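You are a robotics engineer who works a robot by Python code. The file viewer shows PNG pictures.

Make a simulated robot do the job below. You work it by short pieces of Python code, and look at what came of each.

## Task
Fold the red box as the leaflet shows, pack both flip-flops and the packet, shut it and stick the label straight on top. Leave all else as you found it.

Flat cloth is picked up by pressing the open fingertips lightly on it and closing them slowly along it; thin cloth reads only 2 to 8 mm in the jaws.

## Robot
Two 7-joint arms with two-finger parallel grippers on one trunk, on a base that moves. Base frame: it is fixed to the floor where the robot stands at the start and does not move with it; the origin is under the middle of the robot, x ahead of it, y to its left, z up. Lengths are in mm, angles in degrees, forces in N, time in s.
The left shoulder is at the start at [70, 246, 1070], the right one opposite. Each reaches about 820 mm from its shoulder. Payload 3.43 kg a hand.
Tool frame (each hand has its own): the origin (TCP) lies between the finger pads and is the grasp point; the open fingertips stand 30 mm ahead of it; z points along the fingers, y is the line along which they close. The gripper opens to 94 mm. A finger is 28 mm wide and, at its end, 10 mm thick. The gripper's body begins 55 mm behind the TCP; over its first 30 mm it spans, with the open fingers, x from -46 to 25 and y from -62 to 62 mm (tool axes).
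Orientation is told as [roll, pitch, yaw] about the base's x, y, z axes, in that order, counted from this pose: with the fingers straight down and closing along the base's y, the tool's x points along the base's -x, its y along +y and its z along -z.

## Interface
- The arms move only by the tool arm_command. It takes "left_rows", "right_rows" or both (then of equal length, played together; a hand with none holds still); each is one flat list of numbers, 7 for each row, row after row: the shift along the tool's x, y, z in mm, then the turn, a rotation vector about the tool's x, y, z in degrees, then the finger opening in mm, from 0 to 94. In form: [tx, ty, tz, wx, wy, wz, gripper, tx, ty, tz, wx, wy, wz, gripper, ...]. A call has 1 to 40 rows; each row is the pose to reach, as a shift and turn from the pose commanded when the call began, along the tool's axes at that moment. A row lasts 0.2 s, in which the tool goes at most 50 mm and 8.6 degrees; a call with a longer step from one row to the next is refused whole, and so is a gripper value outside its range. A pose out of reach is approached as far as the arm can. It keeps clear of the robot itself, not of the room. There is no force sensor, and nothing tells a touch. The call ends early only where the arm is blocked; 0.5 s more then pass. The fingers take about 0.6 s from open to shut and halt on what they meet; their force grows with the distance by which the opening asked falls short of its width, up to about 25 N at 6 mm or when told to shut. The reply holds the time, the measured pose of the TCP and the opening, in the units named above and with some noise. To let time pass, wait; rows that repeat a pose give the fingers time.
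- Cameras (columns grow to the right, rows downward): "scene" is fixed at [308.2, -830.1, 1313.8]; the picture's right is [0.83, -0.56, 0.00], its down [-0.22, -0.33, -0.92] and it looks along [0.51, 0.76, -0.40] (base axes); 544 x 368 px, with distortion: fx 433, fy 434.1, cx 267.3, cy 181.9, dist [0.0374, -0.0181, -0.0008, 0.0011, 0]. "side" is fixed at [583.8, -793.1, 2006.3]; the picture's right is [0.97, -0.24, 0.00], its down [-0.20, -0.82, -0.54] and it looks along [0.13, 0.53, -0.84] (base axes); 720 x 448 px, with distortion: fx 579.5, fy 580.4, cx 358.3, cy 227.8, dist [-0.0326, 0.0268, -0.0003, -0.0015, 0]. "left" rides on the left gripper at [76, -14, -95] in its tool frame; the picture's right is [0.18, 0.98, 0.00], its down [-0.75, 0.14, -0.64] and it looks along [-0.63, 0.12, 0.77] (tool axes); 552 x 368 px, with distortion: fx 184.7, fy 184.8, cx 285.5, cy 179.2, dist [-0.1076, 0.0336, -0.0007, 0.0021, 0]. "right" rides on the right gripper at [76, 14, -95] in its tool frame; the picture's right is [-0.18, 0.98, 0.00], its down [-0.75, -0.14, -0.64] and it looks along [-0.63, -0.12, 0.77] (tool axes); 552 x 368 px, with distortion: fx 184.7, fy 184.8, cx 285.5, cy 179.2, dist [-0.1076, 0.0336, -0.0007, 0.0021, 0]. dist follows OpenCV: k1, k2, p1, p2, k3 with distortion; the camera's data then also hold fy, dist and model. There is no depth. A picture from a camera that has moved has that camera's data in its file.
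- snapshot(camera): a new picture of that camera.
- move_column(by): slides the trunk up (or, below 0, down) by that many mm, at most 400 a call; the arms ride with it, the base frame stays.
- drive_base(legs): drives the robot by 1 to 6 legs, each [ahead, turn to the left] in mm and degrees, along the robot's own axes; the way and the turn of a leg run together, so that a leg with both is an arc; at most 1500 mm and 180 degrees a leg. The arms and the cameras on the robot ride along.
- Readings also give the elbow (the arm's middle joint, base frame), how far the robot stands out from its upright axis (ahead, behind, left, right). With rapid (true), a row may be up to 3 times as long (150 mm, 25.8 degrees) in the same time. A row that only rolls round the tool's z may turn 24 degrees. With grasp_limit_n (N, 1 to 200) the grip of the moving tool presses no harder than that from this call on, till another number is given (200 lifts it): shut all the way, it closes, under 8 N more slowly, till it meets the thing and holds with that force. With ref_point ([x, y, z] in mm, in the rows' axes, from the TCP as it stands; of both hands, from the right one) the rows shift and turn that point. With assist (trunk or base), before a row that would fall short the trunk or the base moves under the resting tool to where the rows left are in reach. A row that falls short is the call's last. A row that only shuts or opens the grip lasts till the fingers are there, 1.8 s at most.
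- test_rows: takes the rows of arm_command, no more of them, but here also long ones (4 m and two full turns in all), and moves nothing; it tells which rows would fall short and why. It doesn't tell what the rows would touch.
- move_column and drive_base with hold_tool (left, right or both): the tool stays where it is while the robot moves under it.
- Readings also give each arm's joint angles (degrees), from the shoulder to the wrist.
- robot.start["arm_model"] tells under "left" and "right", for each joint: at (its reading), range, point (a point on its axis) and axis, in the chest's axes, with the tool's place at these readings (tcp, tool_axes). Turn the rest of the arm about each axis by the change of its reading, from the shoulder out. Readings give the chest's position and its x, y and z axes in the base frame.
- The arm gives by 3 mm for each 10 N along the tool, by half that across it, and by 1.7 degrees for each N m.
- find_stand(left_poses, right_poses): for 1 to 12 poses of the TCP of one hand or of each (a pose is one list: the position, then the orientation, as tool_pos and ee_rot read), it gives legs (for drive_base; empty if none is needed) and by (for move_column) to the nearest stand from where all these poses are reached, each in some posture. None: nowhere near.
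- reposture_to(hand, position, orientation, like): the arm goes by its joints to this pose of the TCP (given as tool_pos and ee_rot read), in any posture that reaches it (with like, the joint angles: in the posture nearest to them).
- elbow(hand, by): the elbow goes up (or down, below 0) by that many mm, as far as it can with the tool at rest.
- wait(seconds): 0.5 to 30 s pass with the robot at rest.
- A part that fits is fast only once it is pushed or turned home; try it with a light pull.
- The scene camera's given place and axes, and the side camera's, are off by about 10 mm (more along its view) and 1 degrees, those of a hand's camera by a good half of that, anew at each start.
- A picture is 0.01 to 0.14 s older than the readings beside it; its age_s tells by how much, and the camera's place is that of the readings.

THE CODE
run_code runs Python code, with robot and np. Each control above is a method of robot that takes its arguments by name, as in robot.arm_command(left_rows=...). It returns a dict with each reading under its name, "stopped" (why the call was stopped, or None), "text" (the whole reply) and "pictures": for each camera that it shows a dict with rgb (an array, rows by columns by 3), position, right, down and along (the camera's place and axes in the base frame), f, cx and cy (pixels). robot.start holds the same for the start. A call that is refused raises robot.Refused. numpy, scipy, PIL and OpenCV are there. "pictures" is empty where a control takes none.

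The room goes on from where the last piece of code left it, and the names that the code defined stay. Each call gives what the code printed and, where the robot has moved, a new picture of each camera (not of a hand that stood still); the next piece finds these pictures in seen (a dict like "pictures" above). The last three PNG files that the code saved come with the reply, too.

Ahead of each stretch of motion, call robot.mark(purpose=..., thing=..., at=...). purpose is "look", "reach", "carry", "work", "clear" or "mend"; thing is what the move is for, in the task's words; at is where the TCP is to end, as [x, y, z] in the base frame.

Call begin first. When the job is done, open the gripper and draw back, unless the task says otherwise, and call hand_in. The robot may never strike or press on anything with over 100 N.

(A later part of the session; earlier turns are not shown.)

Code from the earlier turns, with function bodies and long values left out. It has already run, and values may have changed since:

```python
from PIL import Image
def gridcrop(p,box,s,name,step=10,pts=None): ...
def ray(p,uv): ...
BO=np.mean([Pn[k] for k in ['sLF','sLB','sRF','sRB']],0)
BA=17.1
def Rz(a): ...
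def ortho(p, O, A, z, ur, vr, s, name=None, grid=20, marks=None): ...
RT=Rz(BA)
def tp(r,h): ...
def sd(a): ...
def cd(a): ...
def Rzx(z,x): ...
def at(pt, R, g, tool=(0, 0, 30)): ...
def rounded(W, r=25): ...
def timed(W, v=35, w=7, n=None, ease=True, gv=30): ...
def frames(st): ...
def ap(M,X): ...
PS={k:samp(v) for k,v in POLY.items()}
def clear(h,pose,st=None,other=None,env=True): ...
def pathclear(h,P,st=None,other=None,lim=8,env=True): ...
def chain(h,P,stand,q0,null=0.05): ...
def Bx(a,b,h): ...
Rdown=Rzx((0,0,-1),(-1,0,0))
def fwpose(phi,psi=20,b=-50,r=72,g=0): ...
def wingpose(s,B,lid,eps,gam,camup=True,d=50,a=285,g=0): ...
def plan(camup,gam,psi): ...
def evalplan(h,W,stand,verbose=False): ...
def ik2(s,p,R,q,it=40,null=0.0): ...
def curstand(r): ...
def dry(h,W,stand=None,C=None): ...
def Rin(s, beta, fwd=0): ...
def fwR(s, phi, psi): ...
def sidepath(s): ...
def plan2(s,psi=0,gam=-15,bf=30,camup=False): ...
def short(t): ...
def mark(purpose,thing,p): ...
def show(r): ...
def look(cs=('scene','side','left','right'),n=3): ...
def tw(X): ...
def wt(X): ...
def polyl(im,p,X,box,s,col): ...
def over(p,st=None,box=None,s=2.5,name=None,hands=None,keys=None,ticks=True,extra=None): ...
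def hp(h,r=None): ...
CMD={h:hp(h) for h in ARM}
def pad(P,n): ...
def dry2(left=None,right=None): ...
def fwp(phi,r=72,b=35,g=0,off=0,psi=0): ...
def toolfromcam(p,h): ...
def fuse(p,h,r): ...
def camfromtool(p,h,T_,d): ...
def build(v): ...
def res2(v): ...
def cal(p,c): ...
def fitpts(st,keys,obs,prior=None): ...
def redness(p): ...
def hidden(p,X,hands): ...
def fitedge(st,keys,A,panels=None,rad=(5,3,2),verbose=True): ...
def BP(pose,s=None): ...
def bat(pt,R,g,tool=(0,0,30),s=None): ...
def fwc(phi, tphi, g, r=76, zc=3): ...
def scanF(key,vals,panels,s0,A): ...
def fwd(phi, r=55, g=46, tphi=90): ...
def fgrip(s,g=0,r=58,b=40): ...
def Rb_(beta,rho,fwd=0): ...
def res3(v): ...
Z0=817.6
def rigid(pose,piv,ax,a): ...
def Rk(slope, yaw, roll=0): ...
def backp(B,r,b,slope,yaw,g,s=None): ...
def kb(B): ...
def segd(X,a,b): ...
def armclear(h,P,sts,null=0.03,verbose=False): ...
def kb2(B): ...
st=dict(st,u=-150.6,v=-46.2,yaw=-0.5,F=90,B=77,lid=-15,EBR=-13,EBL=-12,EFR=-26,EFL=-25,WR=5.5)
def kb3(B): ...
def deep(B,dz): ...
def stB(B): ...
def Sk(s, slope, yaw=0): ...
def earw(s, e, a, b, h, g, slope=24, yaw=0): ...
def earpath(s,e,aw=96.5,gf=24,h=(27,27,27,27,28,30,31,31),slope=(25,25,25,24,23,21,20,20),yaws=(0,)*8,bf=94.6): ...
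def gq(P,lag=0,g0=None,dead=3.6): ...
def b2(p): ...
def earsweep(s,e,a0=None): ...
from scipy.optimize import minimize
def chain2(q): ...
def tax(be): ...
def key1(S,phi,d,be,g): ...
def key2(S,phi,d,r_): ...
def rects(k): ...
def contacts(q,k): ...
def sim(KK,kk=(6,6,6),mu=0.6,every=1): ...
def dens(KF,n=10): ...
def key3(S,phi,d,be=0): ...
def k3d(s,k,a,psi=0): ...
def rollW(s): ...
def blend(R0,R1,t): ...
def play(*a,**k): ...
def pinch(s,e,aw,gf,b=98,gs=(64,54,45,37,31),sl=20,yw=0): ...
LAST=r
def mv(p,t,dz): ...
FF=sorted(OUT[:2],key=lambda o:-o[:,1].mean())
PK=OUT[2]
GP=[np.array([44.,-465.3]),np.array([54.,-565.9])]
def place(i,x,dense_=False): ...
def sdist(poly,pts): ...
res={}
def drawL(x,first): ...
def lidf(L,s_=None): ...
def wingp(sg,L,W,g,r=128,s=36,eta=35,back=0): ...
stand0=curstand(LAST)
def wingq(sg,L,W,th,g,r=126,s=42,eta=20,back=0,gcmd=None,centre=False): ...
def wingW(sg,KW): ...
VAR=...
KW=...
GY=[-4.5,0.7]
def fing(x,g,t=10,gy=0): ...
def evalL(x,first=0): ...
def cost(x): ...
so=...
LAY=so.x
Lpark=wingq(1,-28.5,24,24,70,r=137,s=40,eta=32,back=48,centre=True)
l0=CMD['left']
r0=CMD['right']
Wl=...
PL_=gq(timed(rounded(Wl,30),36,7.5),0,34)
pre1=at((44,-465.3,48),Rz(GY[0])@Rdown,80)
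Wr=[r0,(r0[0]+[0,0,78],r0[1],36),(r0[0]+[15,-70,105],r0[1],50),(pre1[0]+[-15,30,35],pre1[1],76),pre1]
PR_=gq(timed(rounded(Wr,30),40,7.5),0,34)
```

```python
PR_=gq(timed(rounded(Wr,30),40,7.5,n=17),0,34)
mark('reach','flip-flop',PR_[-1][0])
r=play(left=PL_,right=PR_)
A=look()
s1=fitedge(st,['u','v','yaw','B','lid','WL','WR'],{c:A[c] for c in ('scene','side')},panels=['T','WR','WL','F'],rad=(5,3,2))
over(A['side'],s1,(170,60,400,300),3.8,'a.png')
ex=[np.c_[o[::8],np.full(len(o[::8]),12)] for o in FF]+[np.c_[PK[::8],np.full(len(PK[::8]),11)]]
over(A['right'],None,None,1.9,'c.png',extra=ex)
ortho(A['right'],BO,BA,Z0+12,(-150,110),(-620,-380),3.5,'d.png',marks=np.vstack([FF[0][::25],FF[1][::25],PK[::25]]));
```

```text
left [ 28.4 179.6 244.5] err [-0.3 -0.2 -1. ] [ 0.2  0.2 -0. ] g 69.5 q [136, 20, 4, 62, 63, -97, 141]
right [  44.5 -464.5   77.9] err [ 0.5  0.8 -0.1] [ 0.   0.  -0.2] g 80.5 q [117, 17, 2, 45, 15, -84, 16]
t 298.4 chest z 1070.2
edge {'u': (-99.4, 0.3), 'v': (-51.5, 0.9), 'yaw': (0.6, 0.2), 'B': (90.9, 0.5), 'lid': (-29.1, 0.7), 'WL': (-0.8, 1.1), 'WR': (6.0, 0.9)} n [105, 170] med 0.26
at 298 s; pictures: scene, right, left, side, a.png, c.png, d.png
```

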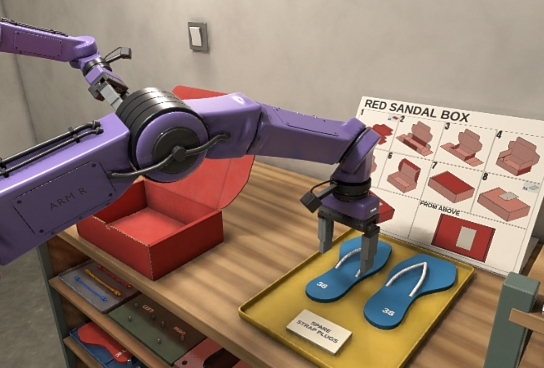

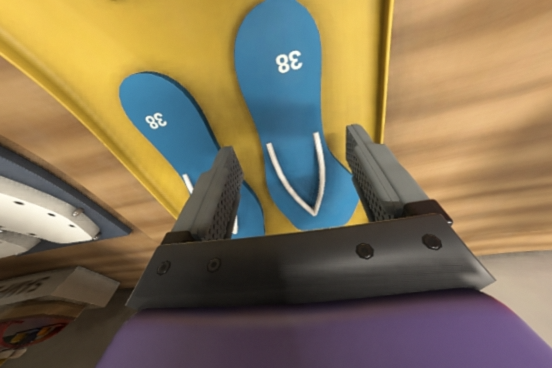

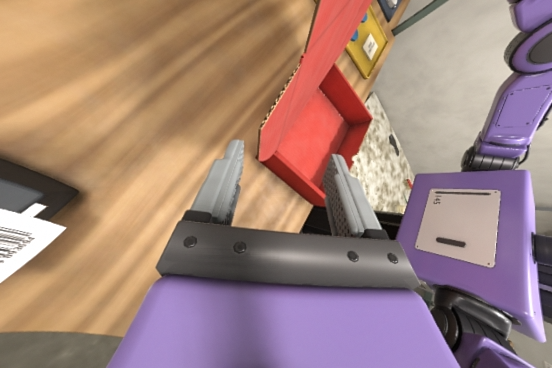

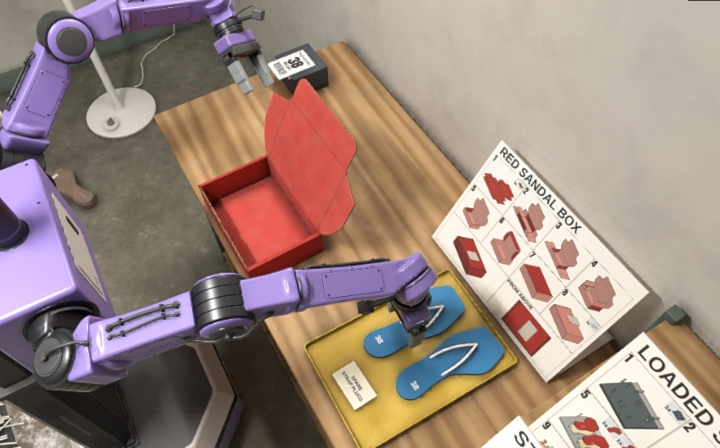

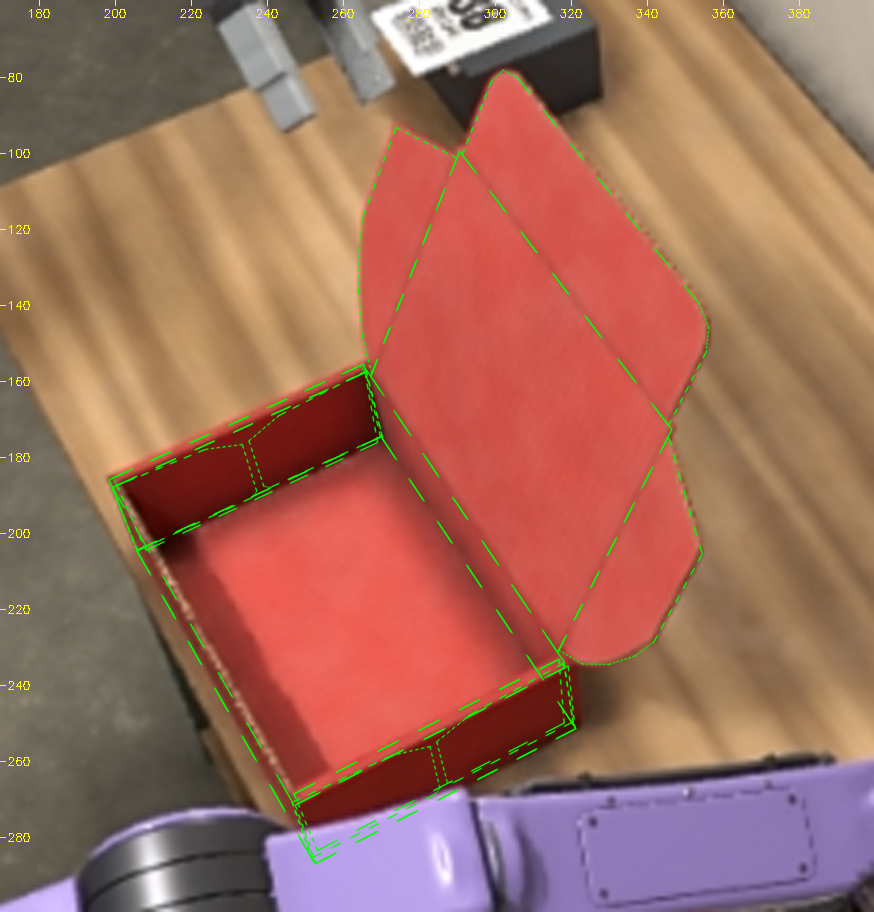

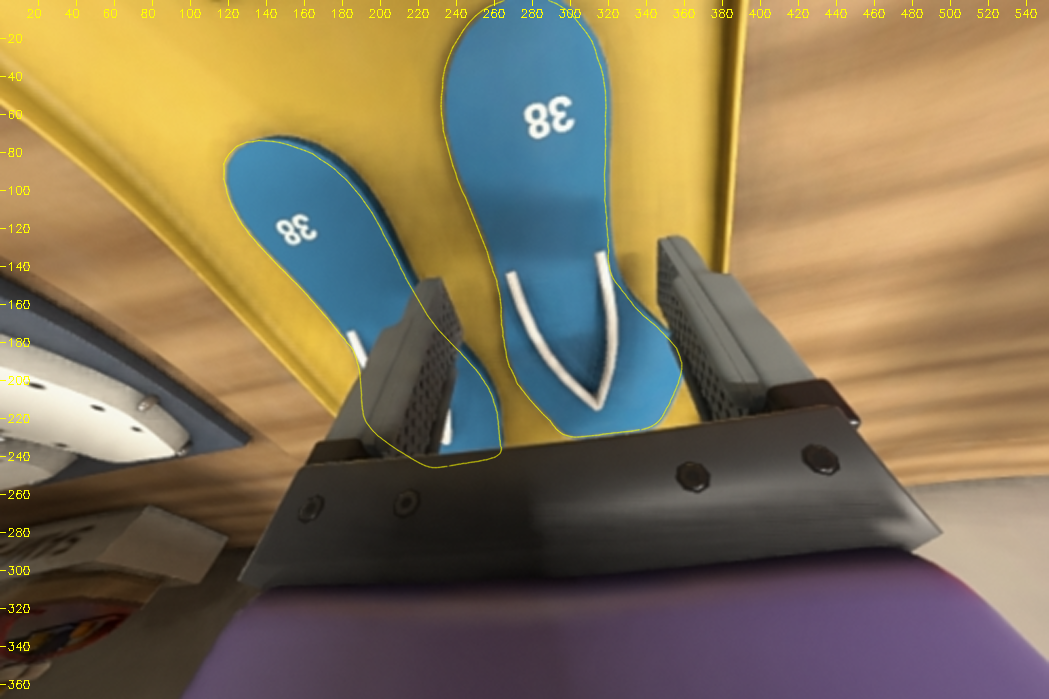

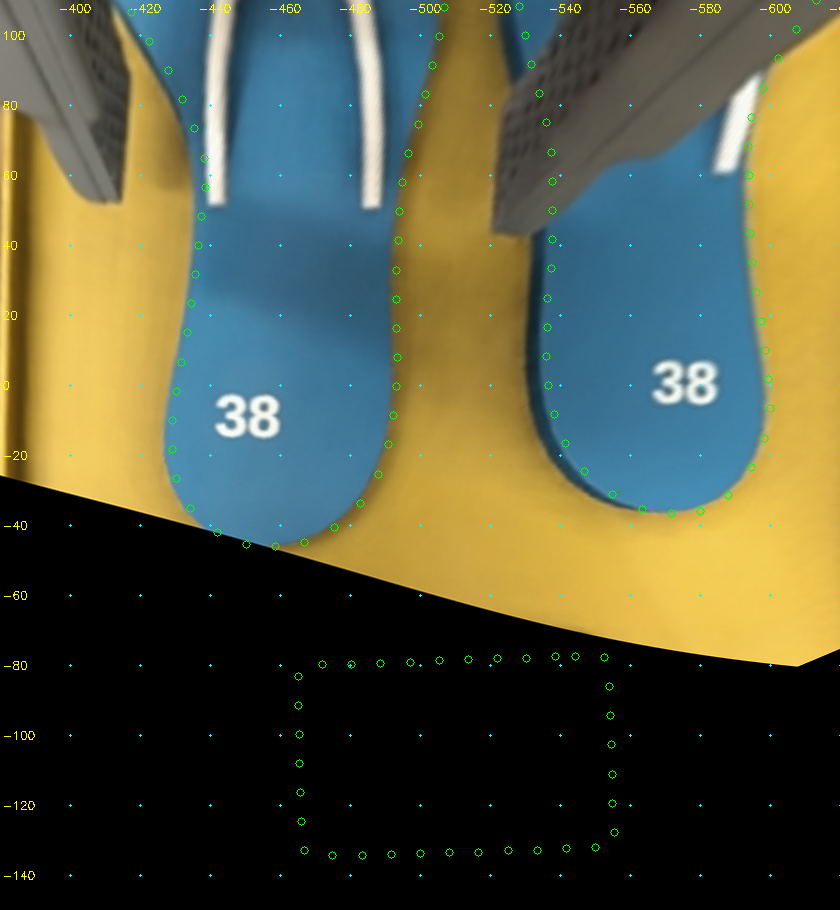

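```python
st.update(u=-99.2,v=-51.3,yaw=0.45,B=90.7,lid=-29,WL=-0.5,WR=6)
G1_=at((44,-464.3,4.6),Rz(GY[0])@Rdown,76)
P_=gq(timed([CMD['right'],G1_],16,6),0,80)
P_=[(p[0],p[1],80 if i<len(P_)-2 else 74) for i,p in enumerate(P_)]
mark('reach','flip-flop',G1_[0])
r=play(right=P_+[(G1_[0],G1_[1],74),(G1_[0],G1_[1],0)])
A=look(('right','scene'))
over(A['right'],None,None,1.9,'c.png',extra=ex)
gridcrop(A['scene'],(280,220,420,340),6,'a.png')
```

```text
left [ 28.9 181.6 246.1] err [0.2 1.7 0.6] [ 0.1 -0.  -0.1] g 69.5 q [137, 20, 4, 62, 62, -97, 141]
right [  42.5 -463.6   35.8] err [-1.5  0.7  1.2] [-0.  -0.3  0.1] g 59.8 q [113, 17, 2, 46, 13, -78, 14]
t 300.6 chest z 1070.2
at 301 s; pictures: scene, right, side, c.png, a.png
```

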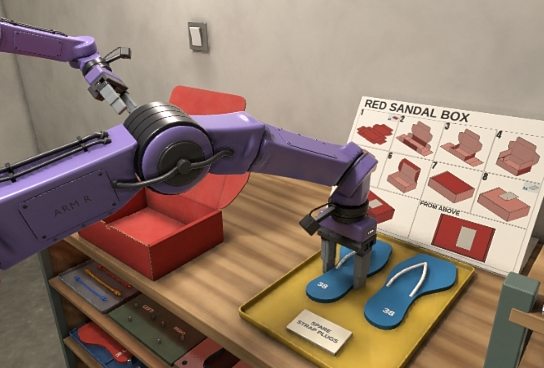

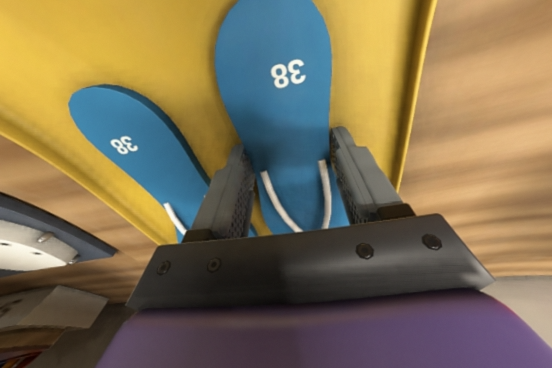

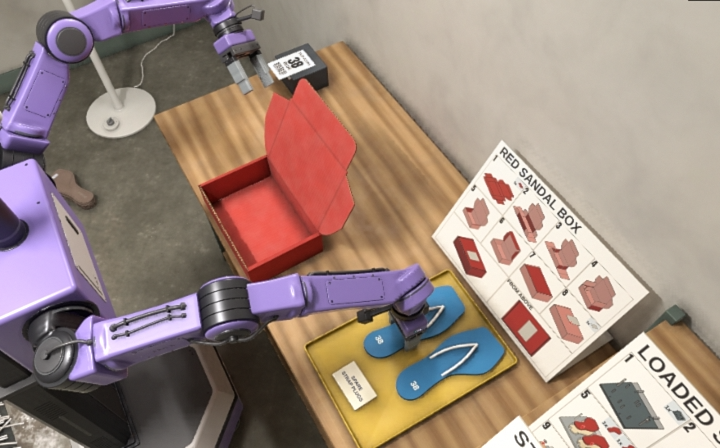

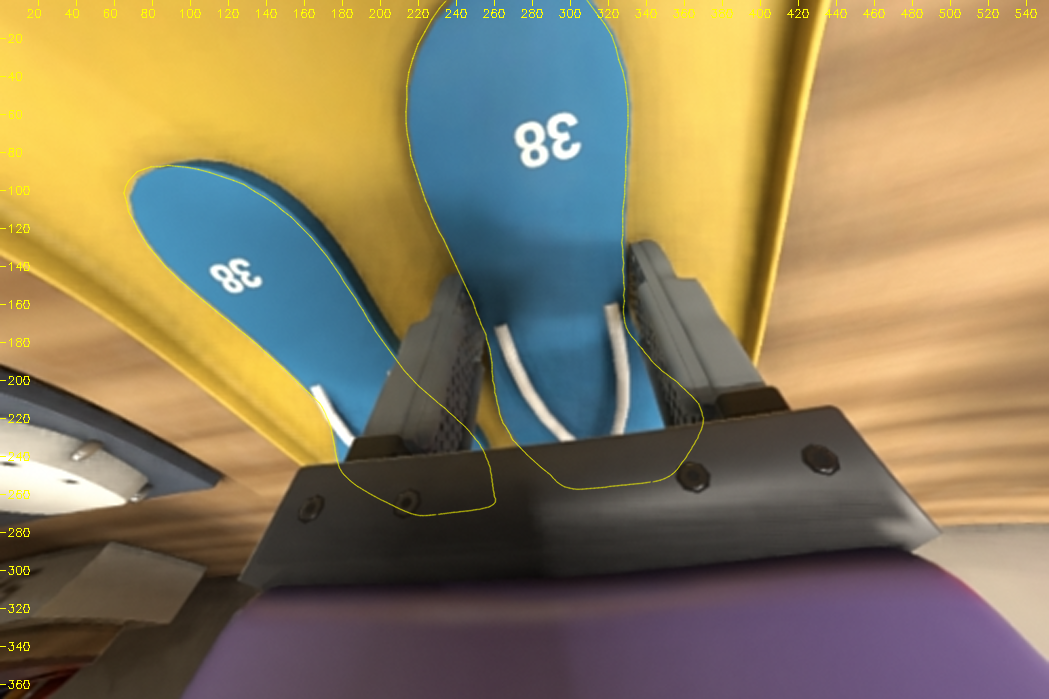

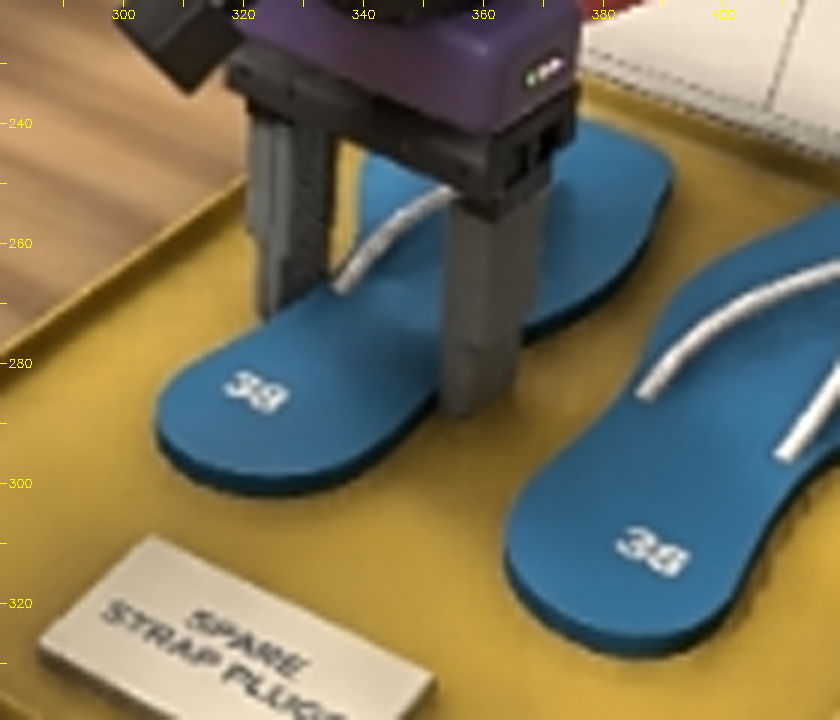

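```python
def putpose(grip,gp,x,dz,g=0):
    # grip: measured hand pose at the grasp; gp: the thing's reference (u,v) then; x: (a,b,yaw) in the box
    Rr=Rz(x[2]+st['yaw']); c=BP((np.array([x[0],x[1],0.]),np.eye(3),0))[0]
    return (c+Rr@(grip[0]-[gp[0],gp[1],0])+[0,0,dz],Rr@grip[1],g)
grip1=(tp(LAST,'right')[0],CMD['right'][1],0); gp1=np.array([44,-464.2]); X1=np.array([-34.6,33.4,-90.8])
top1=putpose(grip1,gp1,X1,88)
c_=CMD['right']
W_=[c_,(c_[0]+[0,0,45],c_[1],0),(c_[0]+[-50,70,112],blend(c_[1],top1[1],0.35),0),(top1[0]+[0,-90,28],blend(c_[1],top1[1],0.92),0),(top1[0]+[0,0,18],top1[1],0),top1]
P_=timed(rounded(W_,40),40,7); print(len(P_),dry2(None,P_+[putpose(grip1,gp1,X1,0)]))
pathclear('right',[(p[0],p[1],60) for p in P_]+[putpose(grip1,gp1,X1,z,66) for z in (60,30,0)],st,other=hp('left'),lim=12)
def held(o,z,grip,pose): X=np.c_[o,np.full(len(o),z)]; return (X-grip[0])@grip[1]@pose[1].T+pose[0]
M=frames(st); BX=np.vstack([ap(M[k],PS[k]) for k in PS])
from scipy.spatial import cKDTree
tr=cKDTree(BX); print([int(tr.query(held(FF[0][::10],3,grip1,p))[0].min()) for p in P_])
```

```text
18 every row is in reach
right 21 clear: tip+/tray 3.6@0, tip-/tray 3.6@0, tip+/base 3.8@20, tip-/base 3.8@20, tip+/table 5.8@20, tip-/table 5.8@20, fin-/F 5.9@19, tip-/F 11.9@18
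[226, 199, 175, 153, 133, 111, 89, 71, 46, 39, 36, 30, 37, 41, 39, 34, 27, 16]
at 301 s; pictures: scene, side
```

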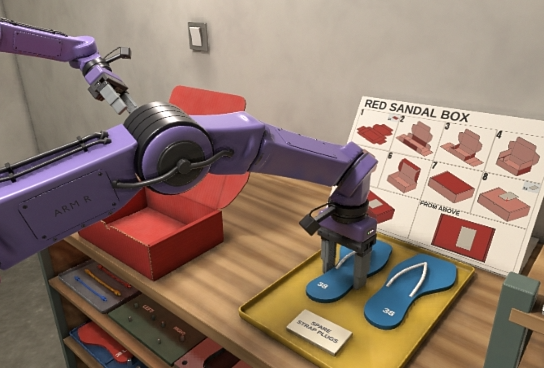

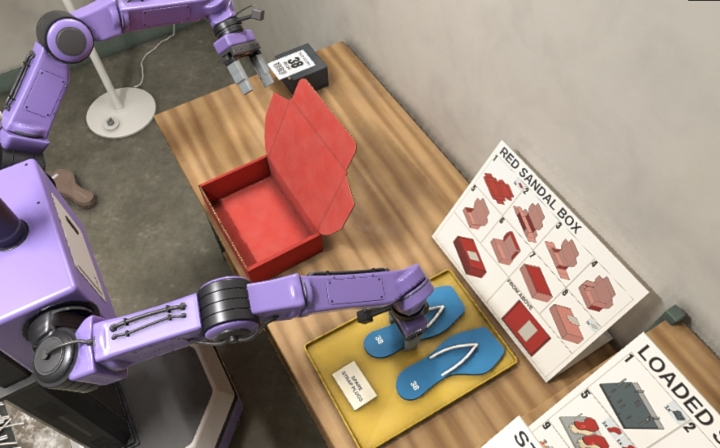

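```python
mark('carry','flip-flop',top1[0])
r=play(right=P_[:4])
A=look(('right','scene'))
over(A['scene'],None,(220,150,440,330),4,'a.png',extra=[held(FF[0][::8]+[0,1.1],12,grip1,hp('right'))])
```

```text
left [ 29.3 181.  246.1] err [0.5 1.2 0.6] [ 0.1 -0.  -0.1] g 69.5 q [137, 20, 4, 62, 62, -97, 141]
right [  16.4 -426.3  114.8] err [-0.  -0.6 -1.7] [0.1 0.1 0. ] g 59.8 q [130, 12, -3, 62, 16, -79, 34]
t 302.0 chest z 1070.2
at 302 s; pictures: scene, right, side, a.png
```

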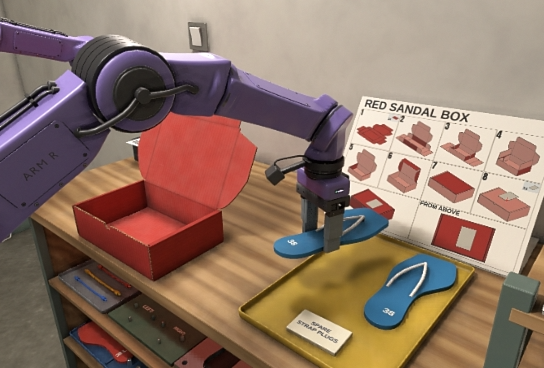

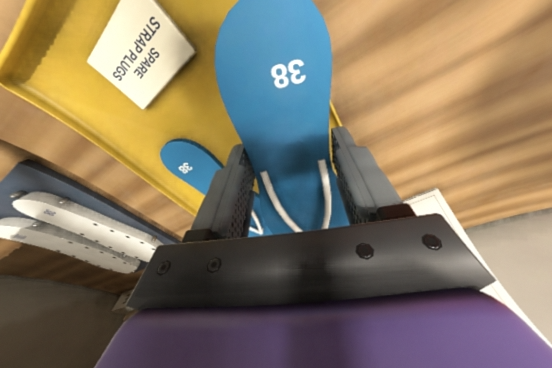

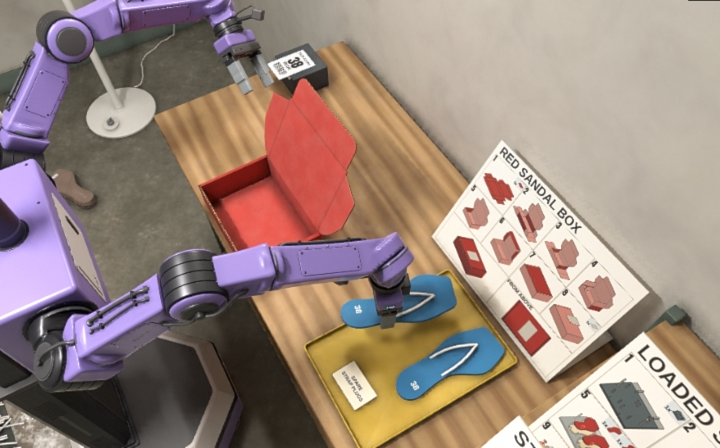

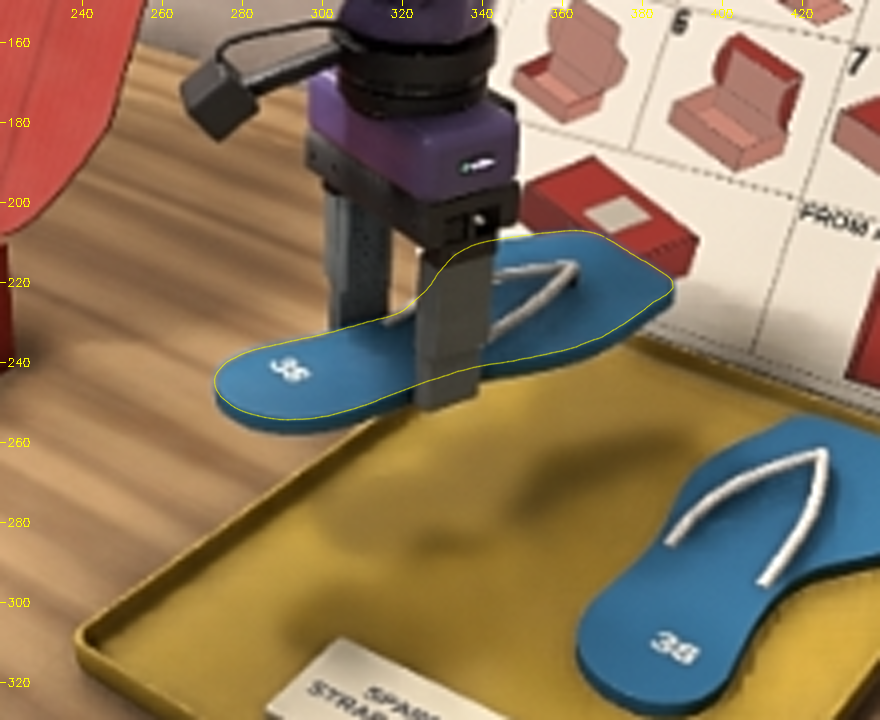

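```python
APK=A['right']
r=play(right=P_[4:])
A=look()
ex1=[held(FF[0][::8]+[0,1.1],12,grip1,hp('right'))]
over(A['right'],st,None,1.9,'c.png',extra=ex1,keys=['base','F','B','IL','IR','PL','PR'])
over(A['scene'],st,(50,150,250,300),4.5,'a.png',extra=ex1,keys=['F','B','IL','IR'])
X=np.array([b2(x) for x in ex1[0]]); print(X.min(0),X.max(0))
```

```text
left [ 29.  181.  245.7] err [0.2 1.2 0.2] [ 0.1 -0.  -0.1] g 69.5 q [137, 20, 4, 62, 62, -97, 141]
right [-133.8  -14.9  122.5] err [-0.3  1.8 -1.3] [-0.2 -0.1  0.3] g 59.8 q [145, -13, 38, 88, 4, -68, 158]
t 306.2 chest z 1070.6
[ -77.71694641 -121.4765986    98.38057444] [ 24.52197982 125.09960071  99.31931156]
at 306 s; pictures: scene, right, side, c.png, a.png
```

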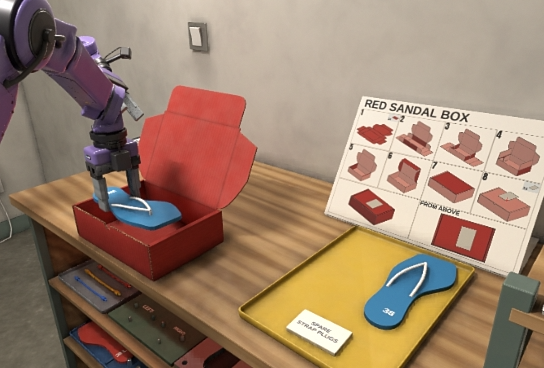

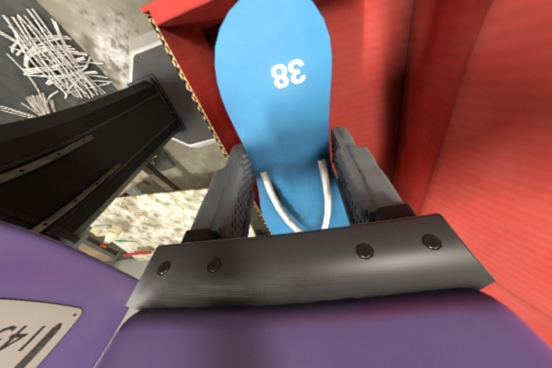

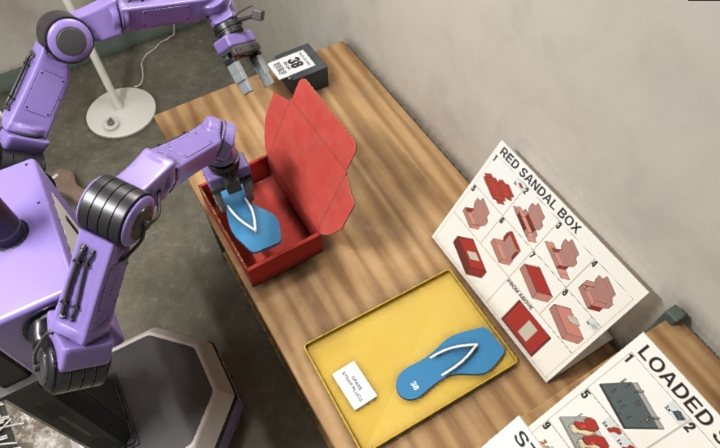

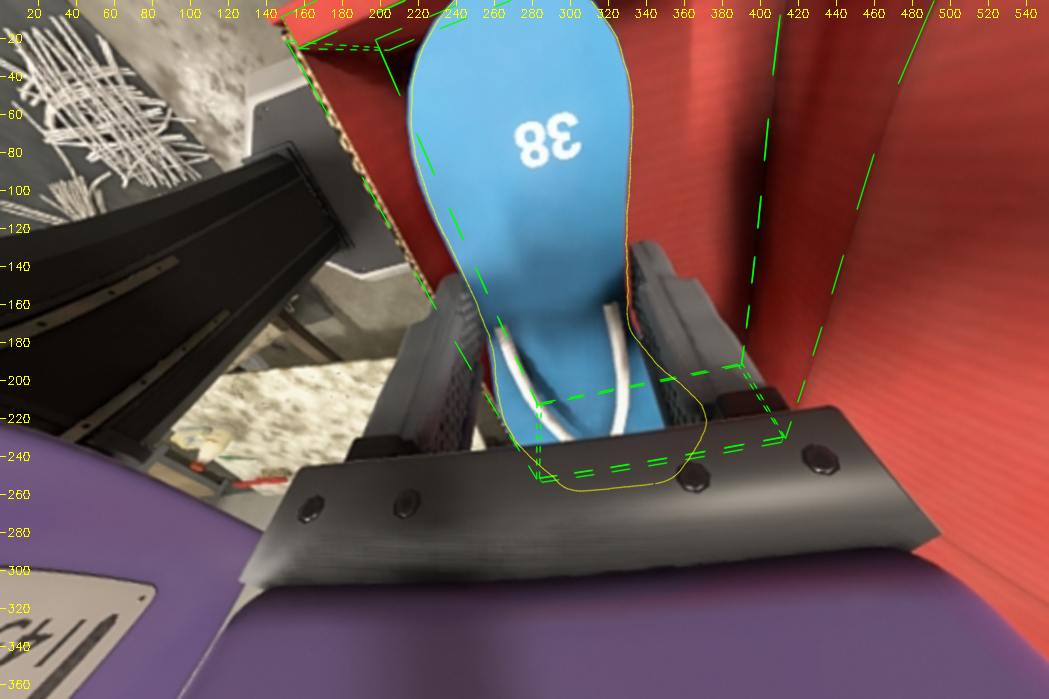

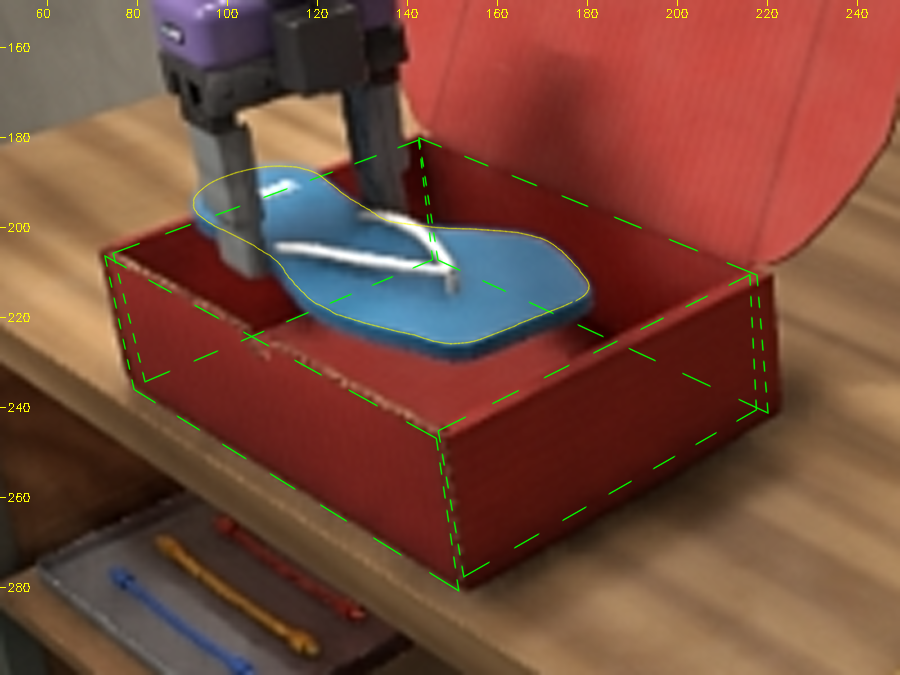

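```python
X1=np.array([-34.6,32.3,-90.8]); put1=putpose(grip1,gp1,X1,0.2)
P_=timed([CMD['right'],putpose(grip1,gp1,X1,70),put1],18,6)
mark('carry','flip-flop',put1[0])
r=play(right=P_+[put1])
r=play(right=[(put1[0],put1[1],66)])
A=look(('right','side'))
ex1=[held(FF[0][::8]+[0,1.1],12,grip1,hp('right'))]
over(A['right'],st,None,1.9,'c.png',extra=ex1,keys=['base','F','B','IL','IR','PL','PR'])
```

```text
left [ 29.  181.2 245.7] err [0.3 1.4 0.2] [ 0.1 -0.  -0.1] g 69.5 q [137, 20, 4, 62, 62, -97, 141]
right [-134.7  -16.5   34.4] err [-1.3  1.3 -1.6] [-0.3  0.   0.2] g 59.8 q [136, -16, 35, 90, -5, -56, 158]
t 308.0 chest z 1070.6
left [ 28.9 181.2 245.7] err [0.1 1.3 0.2] [ 0.1 -0.  -0.1] g 69.5 q [137, 20, 4, 62, 62, -97, 141]
right [-134.5  -16.5   34.3] err [-1.1  1.3 -1.7] [-0.3  0.  -0.1] g 65.6 q [136, -16, 35, 90, -5, -56, 158]
t 308.5 chest z 1070.5
at 309 s; pictures: scene, right, side, c.png
```

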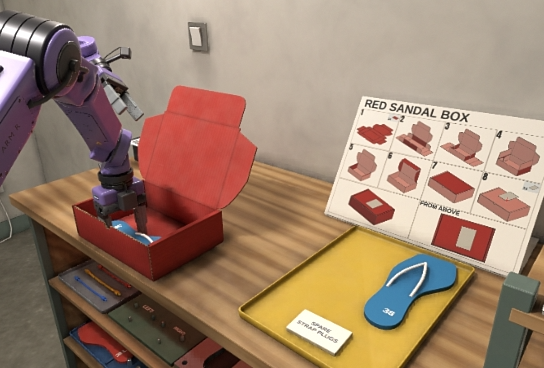

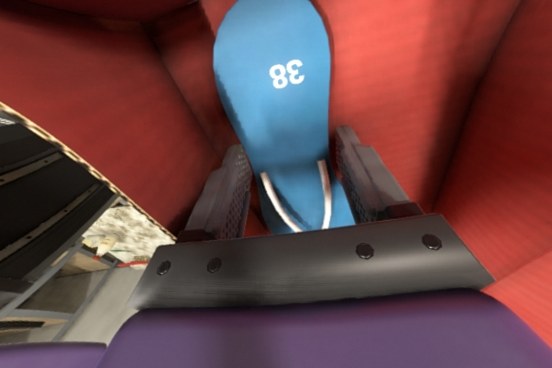

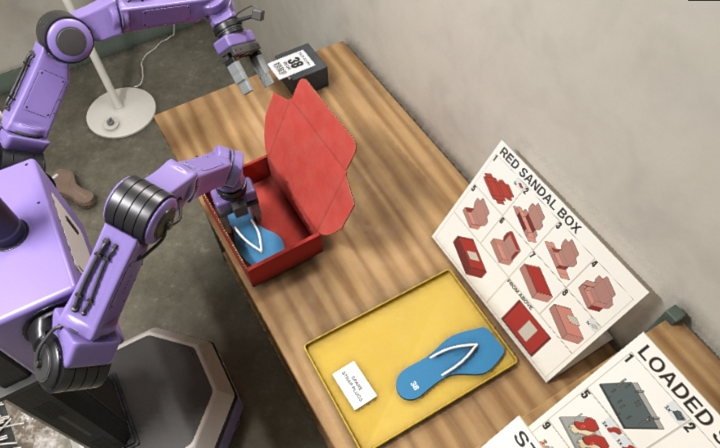

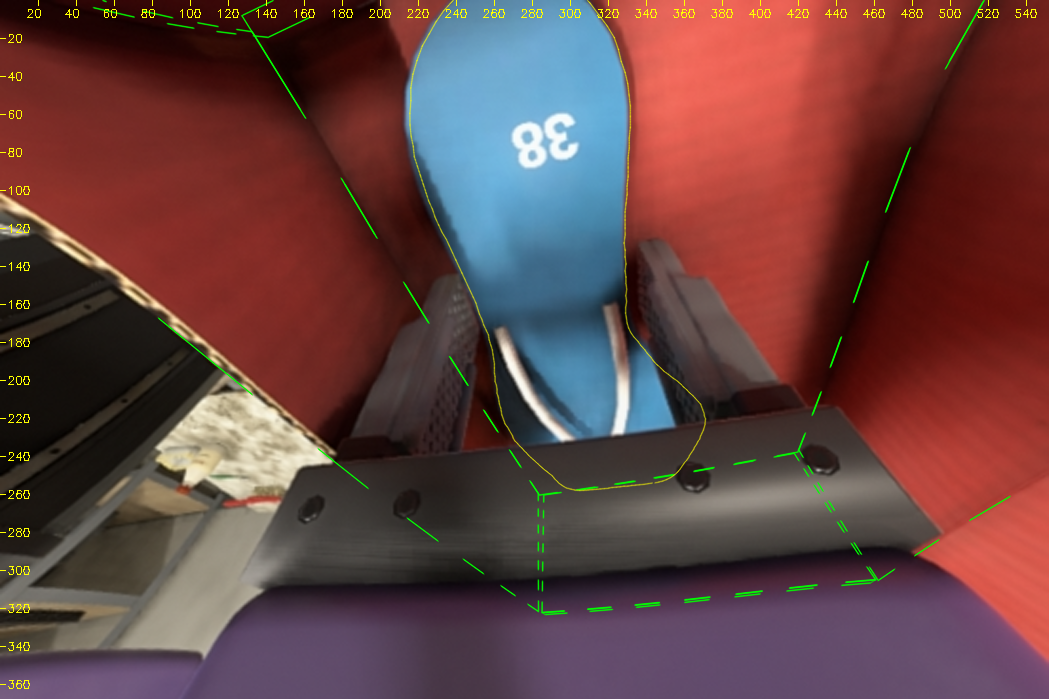

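```python
FF1box=np.array([b2(x) for x in ex1[0]]); print(FF1box.min(0),FF1box.max(0))
R2=Rz(GY[1])@Rin(-1,0,9)
pre2=at((50-6,-564.6,46),R2,80); G2_=at((50,-564.6,6.6),R2,76)
c_=CMD['right']
W_=[c_,(c_[0]+[1,0,90],c_[1],66),(c_[0]+[10,-110,125],blend(c_[1],R2,0.2),72),(pre2[0]+[-40,90,60],blend(c_[1],R2,0.85),80),pre2]
P_=gq(timed(rounded(W_,40),44,7.5),0,66); print(len(P_),dry2(None,P_+[G2_]))
pathclear('right',P_,st,other=hp('left'),lim=10)
mark('reach','flip-flop',G2_[0])
r=play(right=P_)
A=look()
s1=fitedge(st,['u','v','yaw','B','lid'],{c:A[c] for c in ('scene','side')},panels=['T','WR','WL','F'],rad=(5,3,2))
over(A['side'],st,(180,140,340,300),5,'a.png',extra=ex1,keys=['F','B','IL','IR'])
ortho(A['right'],BO,BA,Z0+12,(-150,110),(-660,-420),3.5,'d.png',marks=np.vstack([FF[1][::25],PK[::25]]));
```

```text
[ -79.08919397 -123.36475895   10.03365743] [ 23.07532932 123.37352184  11.31294114]
17 every row is in reach
right 17 clear: fin-/F 6.1@0
left [ 28.8 179.9 246.2] err [0.1 0.1 0.7] [ 0.1 -0.  -0.1] g 69.5 q [137, 20, 4, 62, 62, -97, 141]
right [  38.8 -564.5   75.4] err [-0.5  0.2 -0.2] [-0.2 -0.   0.2] g 79.7 q [110, 42, 44, 43, -30, -84, 13]
t 313.3 chest z 1069.4
edge {'u': (-99.6, 0.3), 'v': (-51.0, 0.5), 'yaw': (0.6, 0.1), 'B': (90.9, 0.4), 'lid': (-29.3, 0.5)} n [127, 181] med 0.26
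at 313 s; pictures: scene, right, side, a.png, d.png
```

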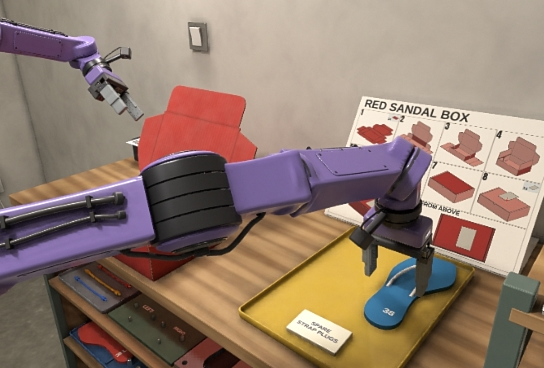

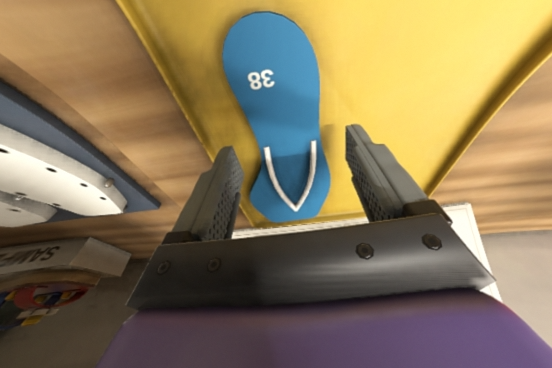

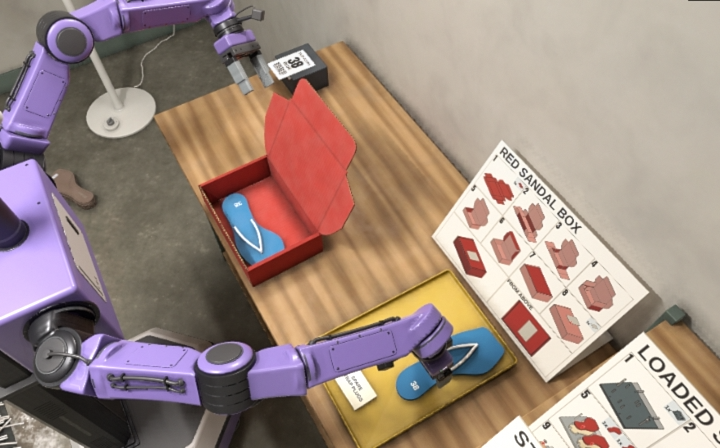

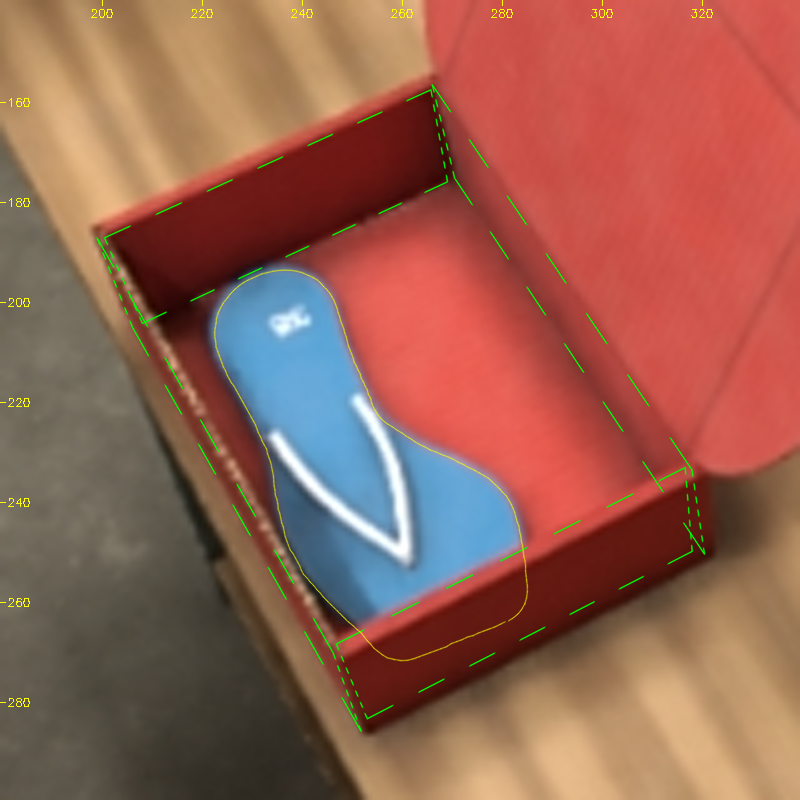

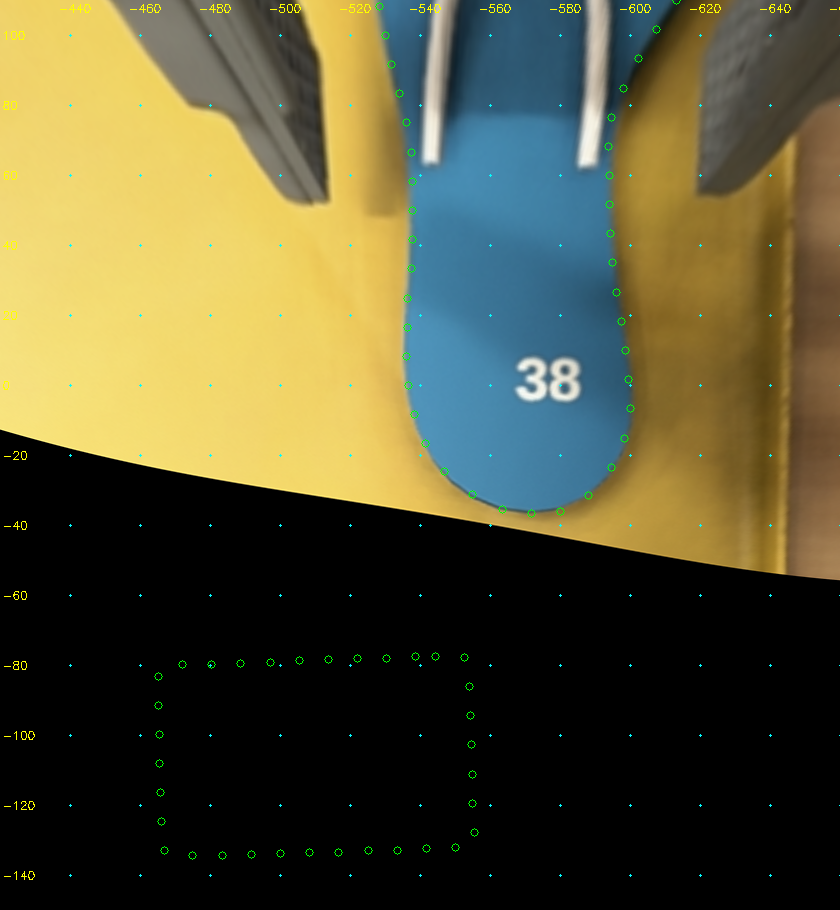

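```python
G2_=at((50,-565.6,6.4),R2,76)
P_=timed([CMD['right'],G2_],16,6); P_=[(p[0],p[1],80 if i<len(P_)-2 else 74) for i,p in enumerate(P_)]
r=play(right=P_+[(G2_[0],G2_[1],74),(G2_[0],G2_[1],0)])
A=look(('right',))
over(A['right'],None,None,1.6,'c.png',extra=ex[1:2])
grip2=(tp(LAST,'right')[0],CMD['right'][1],0); gp2=GP[1].copy(); X2=np.array([35.6,-35.6,99.2])
top2=putpose(grip2,gp2,X2,88); top2=(top2[0]+[-2,0,0],top2[1],0)
c_=CMD['right']
W_=[c_,(c_[0]+[-8,3,48],c_[1],0),(c_[0]+[-105,75,112],blend(c_[1],top2[1],0.4),0),(top2[0]+[-42,-170,30],blend(c_[1],top2[1],0.86),0),(top2[0]+[-18,-20,24],top2[1],0),top2]
P_=timed(rounded(W_,40),40,7); print(len(P_),dry2(None,P_+[putpose(grip2,gp2,X2,9)]))
pathclear('right',[(p[0],p[1],60) for p in P_]+[putpose(grip2,gp2,X2,z,66) for z in (60,30,9)],st,other=hp('left'),lim=12)
print([int(tr.query(held(FF[1][::10],3,grip2,p))[0].min()) for p in P_]); Q=armclear('right',P_,st); print(np.round(Q[-1]))
print([np.round(held(FF[1][::10],3,grip2,p)[:,0].max()) for p in P_[:6]])
```

```text
left [ 28.  179.9 246. ] err [-0.8  0.   0.5] [ 0.1 -0.  -0.1] g 69.5 q [137, 20, 4, 62, 62, -97, 141]
right [  45.5 -564.    37.3] err [0.2 1.7 1.3] [ 0.  -0.1 -0. ] g 58.4 q [103, 40, 44, 38, -28, -81, 9]
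t 315.8 chest z 1069.1
20 every row is in reach
right 23 clear: body/lid -1.2@22, fin-/lid 2.5@22, fin-/B 2.5@22, tip+/tray 3.0@0, tip-/tray 3.0@0, tip-/B 9.6@21, tip-/lid 9.8@20
[321, 298, 270, 243, 216, 187, 151, 113, 74, 38, 11, 1, 17, 35, 42, 41, 39, 35, 22, 13]
right forearm gap [276, 278, 276, 275, 274, 275, 272, 262, 244, 225, 207, 192, 180, 170, 159, 152, 146, 136, 119, 109] ik err 0.0
[116.  20.  65.  84. -32. -86. -23.]
[np.float64(206.0), np.float64(195.0), np.float64(181.0), np.float64(165.0), np.float64(147.0), np.float64(128.0)]
at 316 s; pictures: scene, right, side, c.png
```

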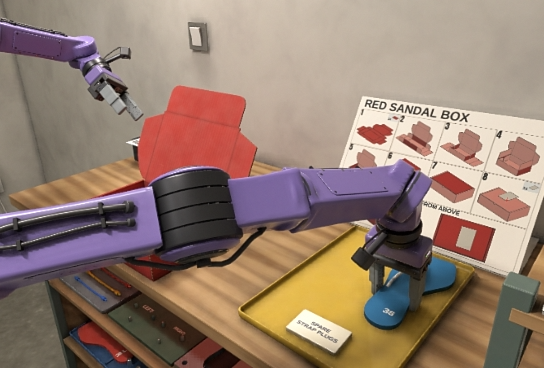

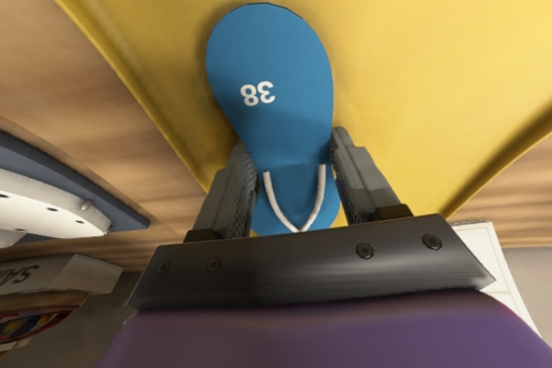

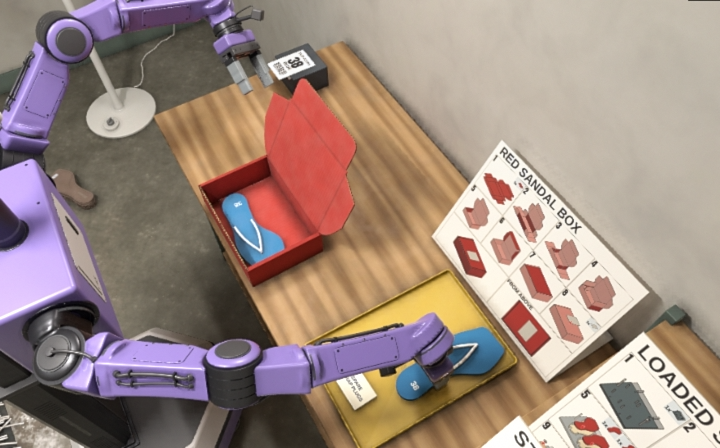

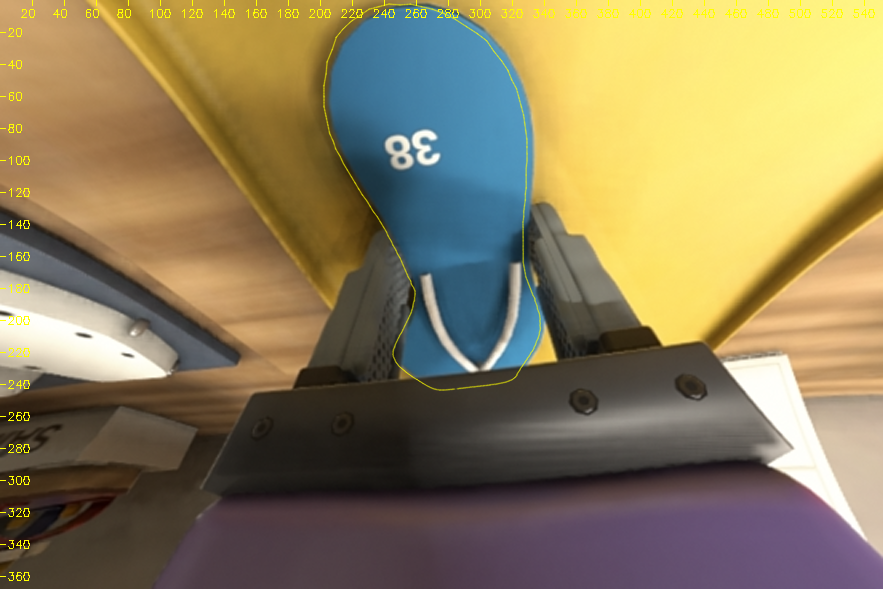

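```python
p=A['right']; pt,Rt=tp(LAST,'right')
for uv in ((127,305),(495,283),(159,246),(440,213)):
    c,d=ray(p,np.array([uv],float)); c=(wt(c)-pt)@Rt; d=(d[0]@RT)@Rt; print(uv,np.round(c+d*(25-c[0])/d[0],1))
gp2=np.array([54,-564.1])
for X2 in (np.array([35.6,-35.6,99.2]),np.array([33.5,-35.6,99.2]),np.array([33.5,-35.3,96])):
    print(X2,{k:round(float(v),1) for k,v in evalL(np.r_[-35.8,33.5,-90.8,X2]).items()})
    for z in (9,13): pathclear('right',[putpose(grip2,gp2,X2,z,64)],st,lim=6)
```

```text
(127, 305) [ 25.  -43.7 -73.8]
(495, 283) [ 25.   45.5 -74. ]
(159, 246) [ 25.  -43.6 -55.9]
(440, 213) [ 25.   46.2 -55.3]
[ 35.6 -35.6  99.2] {'b0': 123.7, 'b1': 124.2, 'back': 5.9, 'front': 10.8, 'gap': -12.7, 'fw': 1.3}
right 1 clear: body/lid -1.8@0, fin-/B 1.7@0, fin-/lid 1.7@0
right 1 clear: body/lid -0.8@0, fin-/B 1.8@0, fin-/lid 1.8@0
[ 33.5 -35.6  99.2] {'b0': 123.7, 'b1': 124.2, 'back': 8.0, 'front': 10.8, 'gap': -14.7, 'fw': 1.7}
right 1 clear: body/lid -0.9@0, fin-/B 3.8@0, fin-/lid 3.8@0
right 1 clear: body/lid 0.8@0, fin-/B 3.9@0, fin-/lid 3.9@0
[ 33.5 -35.3  96. ] {'b0': 123.7, 'b1': 124.9, 'back': 2.6, 'front': 10.8, 'gap': -16.1, 'fw': 1.7}
right 1 clear: body/lid 0.8@0, fin-/B 5.0@0, fin-/lid 5.0@0
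right 1 clear: body/lid 2.3@0, fin-/B 5.0@0, fin-/lid 5.0@0
at 316 s; pictures: none, as the robot has not moved
```

```python
X2=np.array([34.8,-35.6,99.2]); top2=putpose(grip2,gp2,X2,86); top2=(top2[0]+[-2,0,0],top2[1],0)
c_=CMD['right']
W_=[c_,(c_[0]+[-10,3,48],c_[1],0),(c_[0]+[-125,55,108],blend(c_[1],top2[1],0.45),0),(top2[0]+[-62,-215,28],blend(c_[1],top2[1],0.92),0),(top2[0]+[-30,-30,24],top2[1],0),top2]
P_=timed(rounded(W_,40),40,7); print(len(P_),dry2(None,P_))
pathclear('right',[(p[0],p[1],60) for p in P_],st,other=hp('left'),lim=14)
cl=[int(tr.query(held(FF[1][::10]+[0,1.8],3,grip2,p))[0].min()) for p in P_]; print(cl)
assert min(cl[:-2])>18
mark('carry','flip-flop',top2[0])
r=play(right=P_)
A=look()
ex2=[held(FF[1][::8]+[0,1.8],12,grip2,hp('right'))]
over(A['right'],st,None,1.9,'c.png',extra=ex2,keys=['base','F','B','IL','IR','PL','PR'])
over(A['scene'],st,(50,150,250,300),4.5,'a.png',extra=ex2,keys=['F','B','IL','IR'])
X=np.array([b2(x) for x in ex2[0]]); print(X.min(0),X.max(0))
```

```text
22 every row is in reach
right 22 clear: tip+/tray 2.9@0, tip-/tray 2.9@0
[320, 298, 274, 252, 229, 204, 175, 147, 118, 89, 64, 40, 35, 38, 39, 39, 38, 37, 36, 30, 18, 13]
left [ 28.7 180.7 246.4] err [-0.1  0.9  0.9] [ 0.1 -0.  -0.1] g 69.5 q [137, 20, 4, 62, 62, -97, 141]
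right [-65.8 -95.5 124.4] err [-1.  -0.5  1.1] [-0.   0.1 -0.1] g 58.4 q [118, 19, 63, 84, -30, -85, -24]
t 321.1 chest z 1069.1
[ -19.22466903 -124.93779339   98.98760238] [ 80.25092824 123.49004997  99.16579057]
at 321 s; pictures: scene, right, side, c.png, a.png
```

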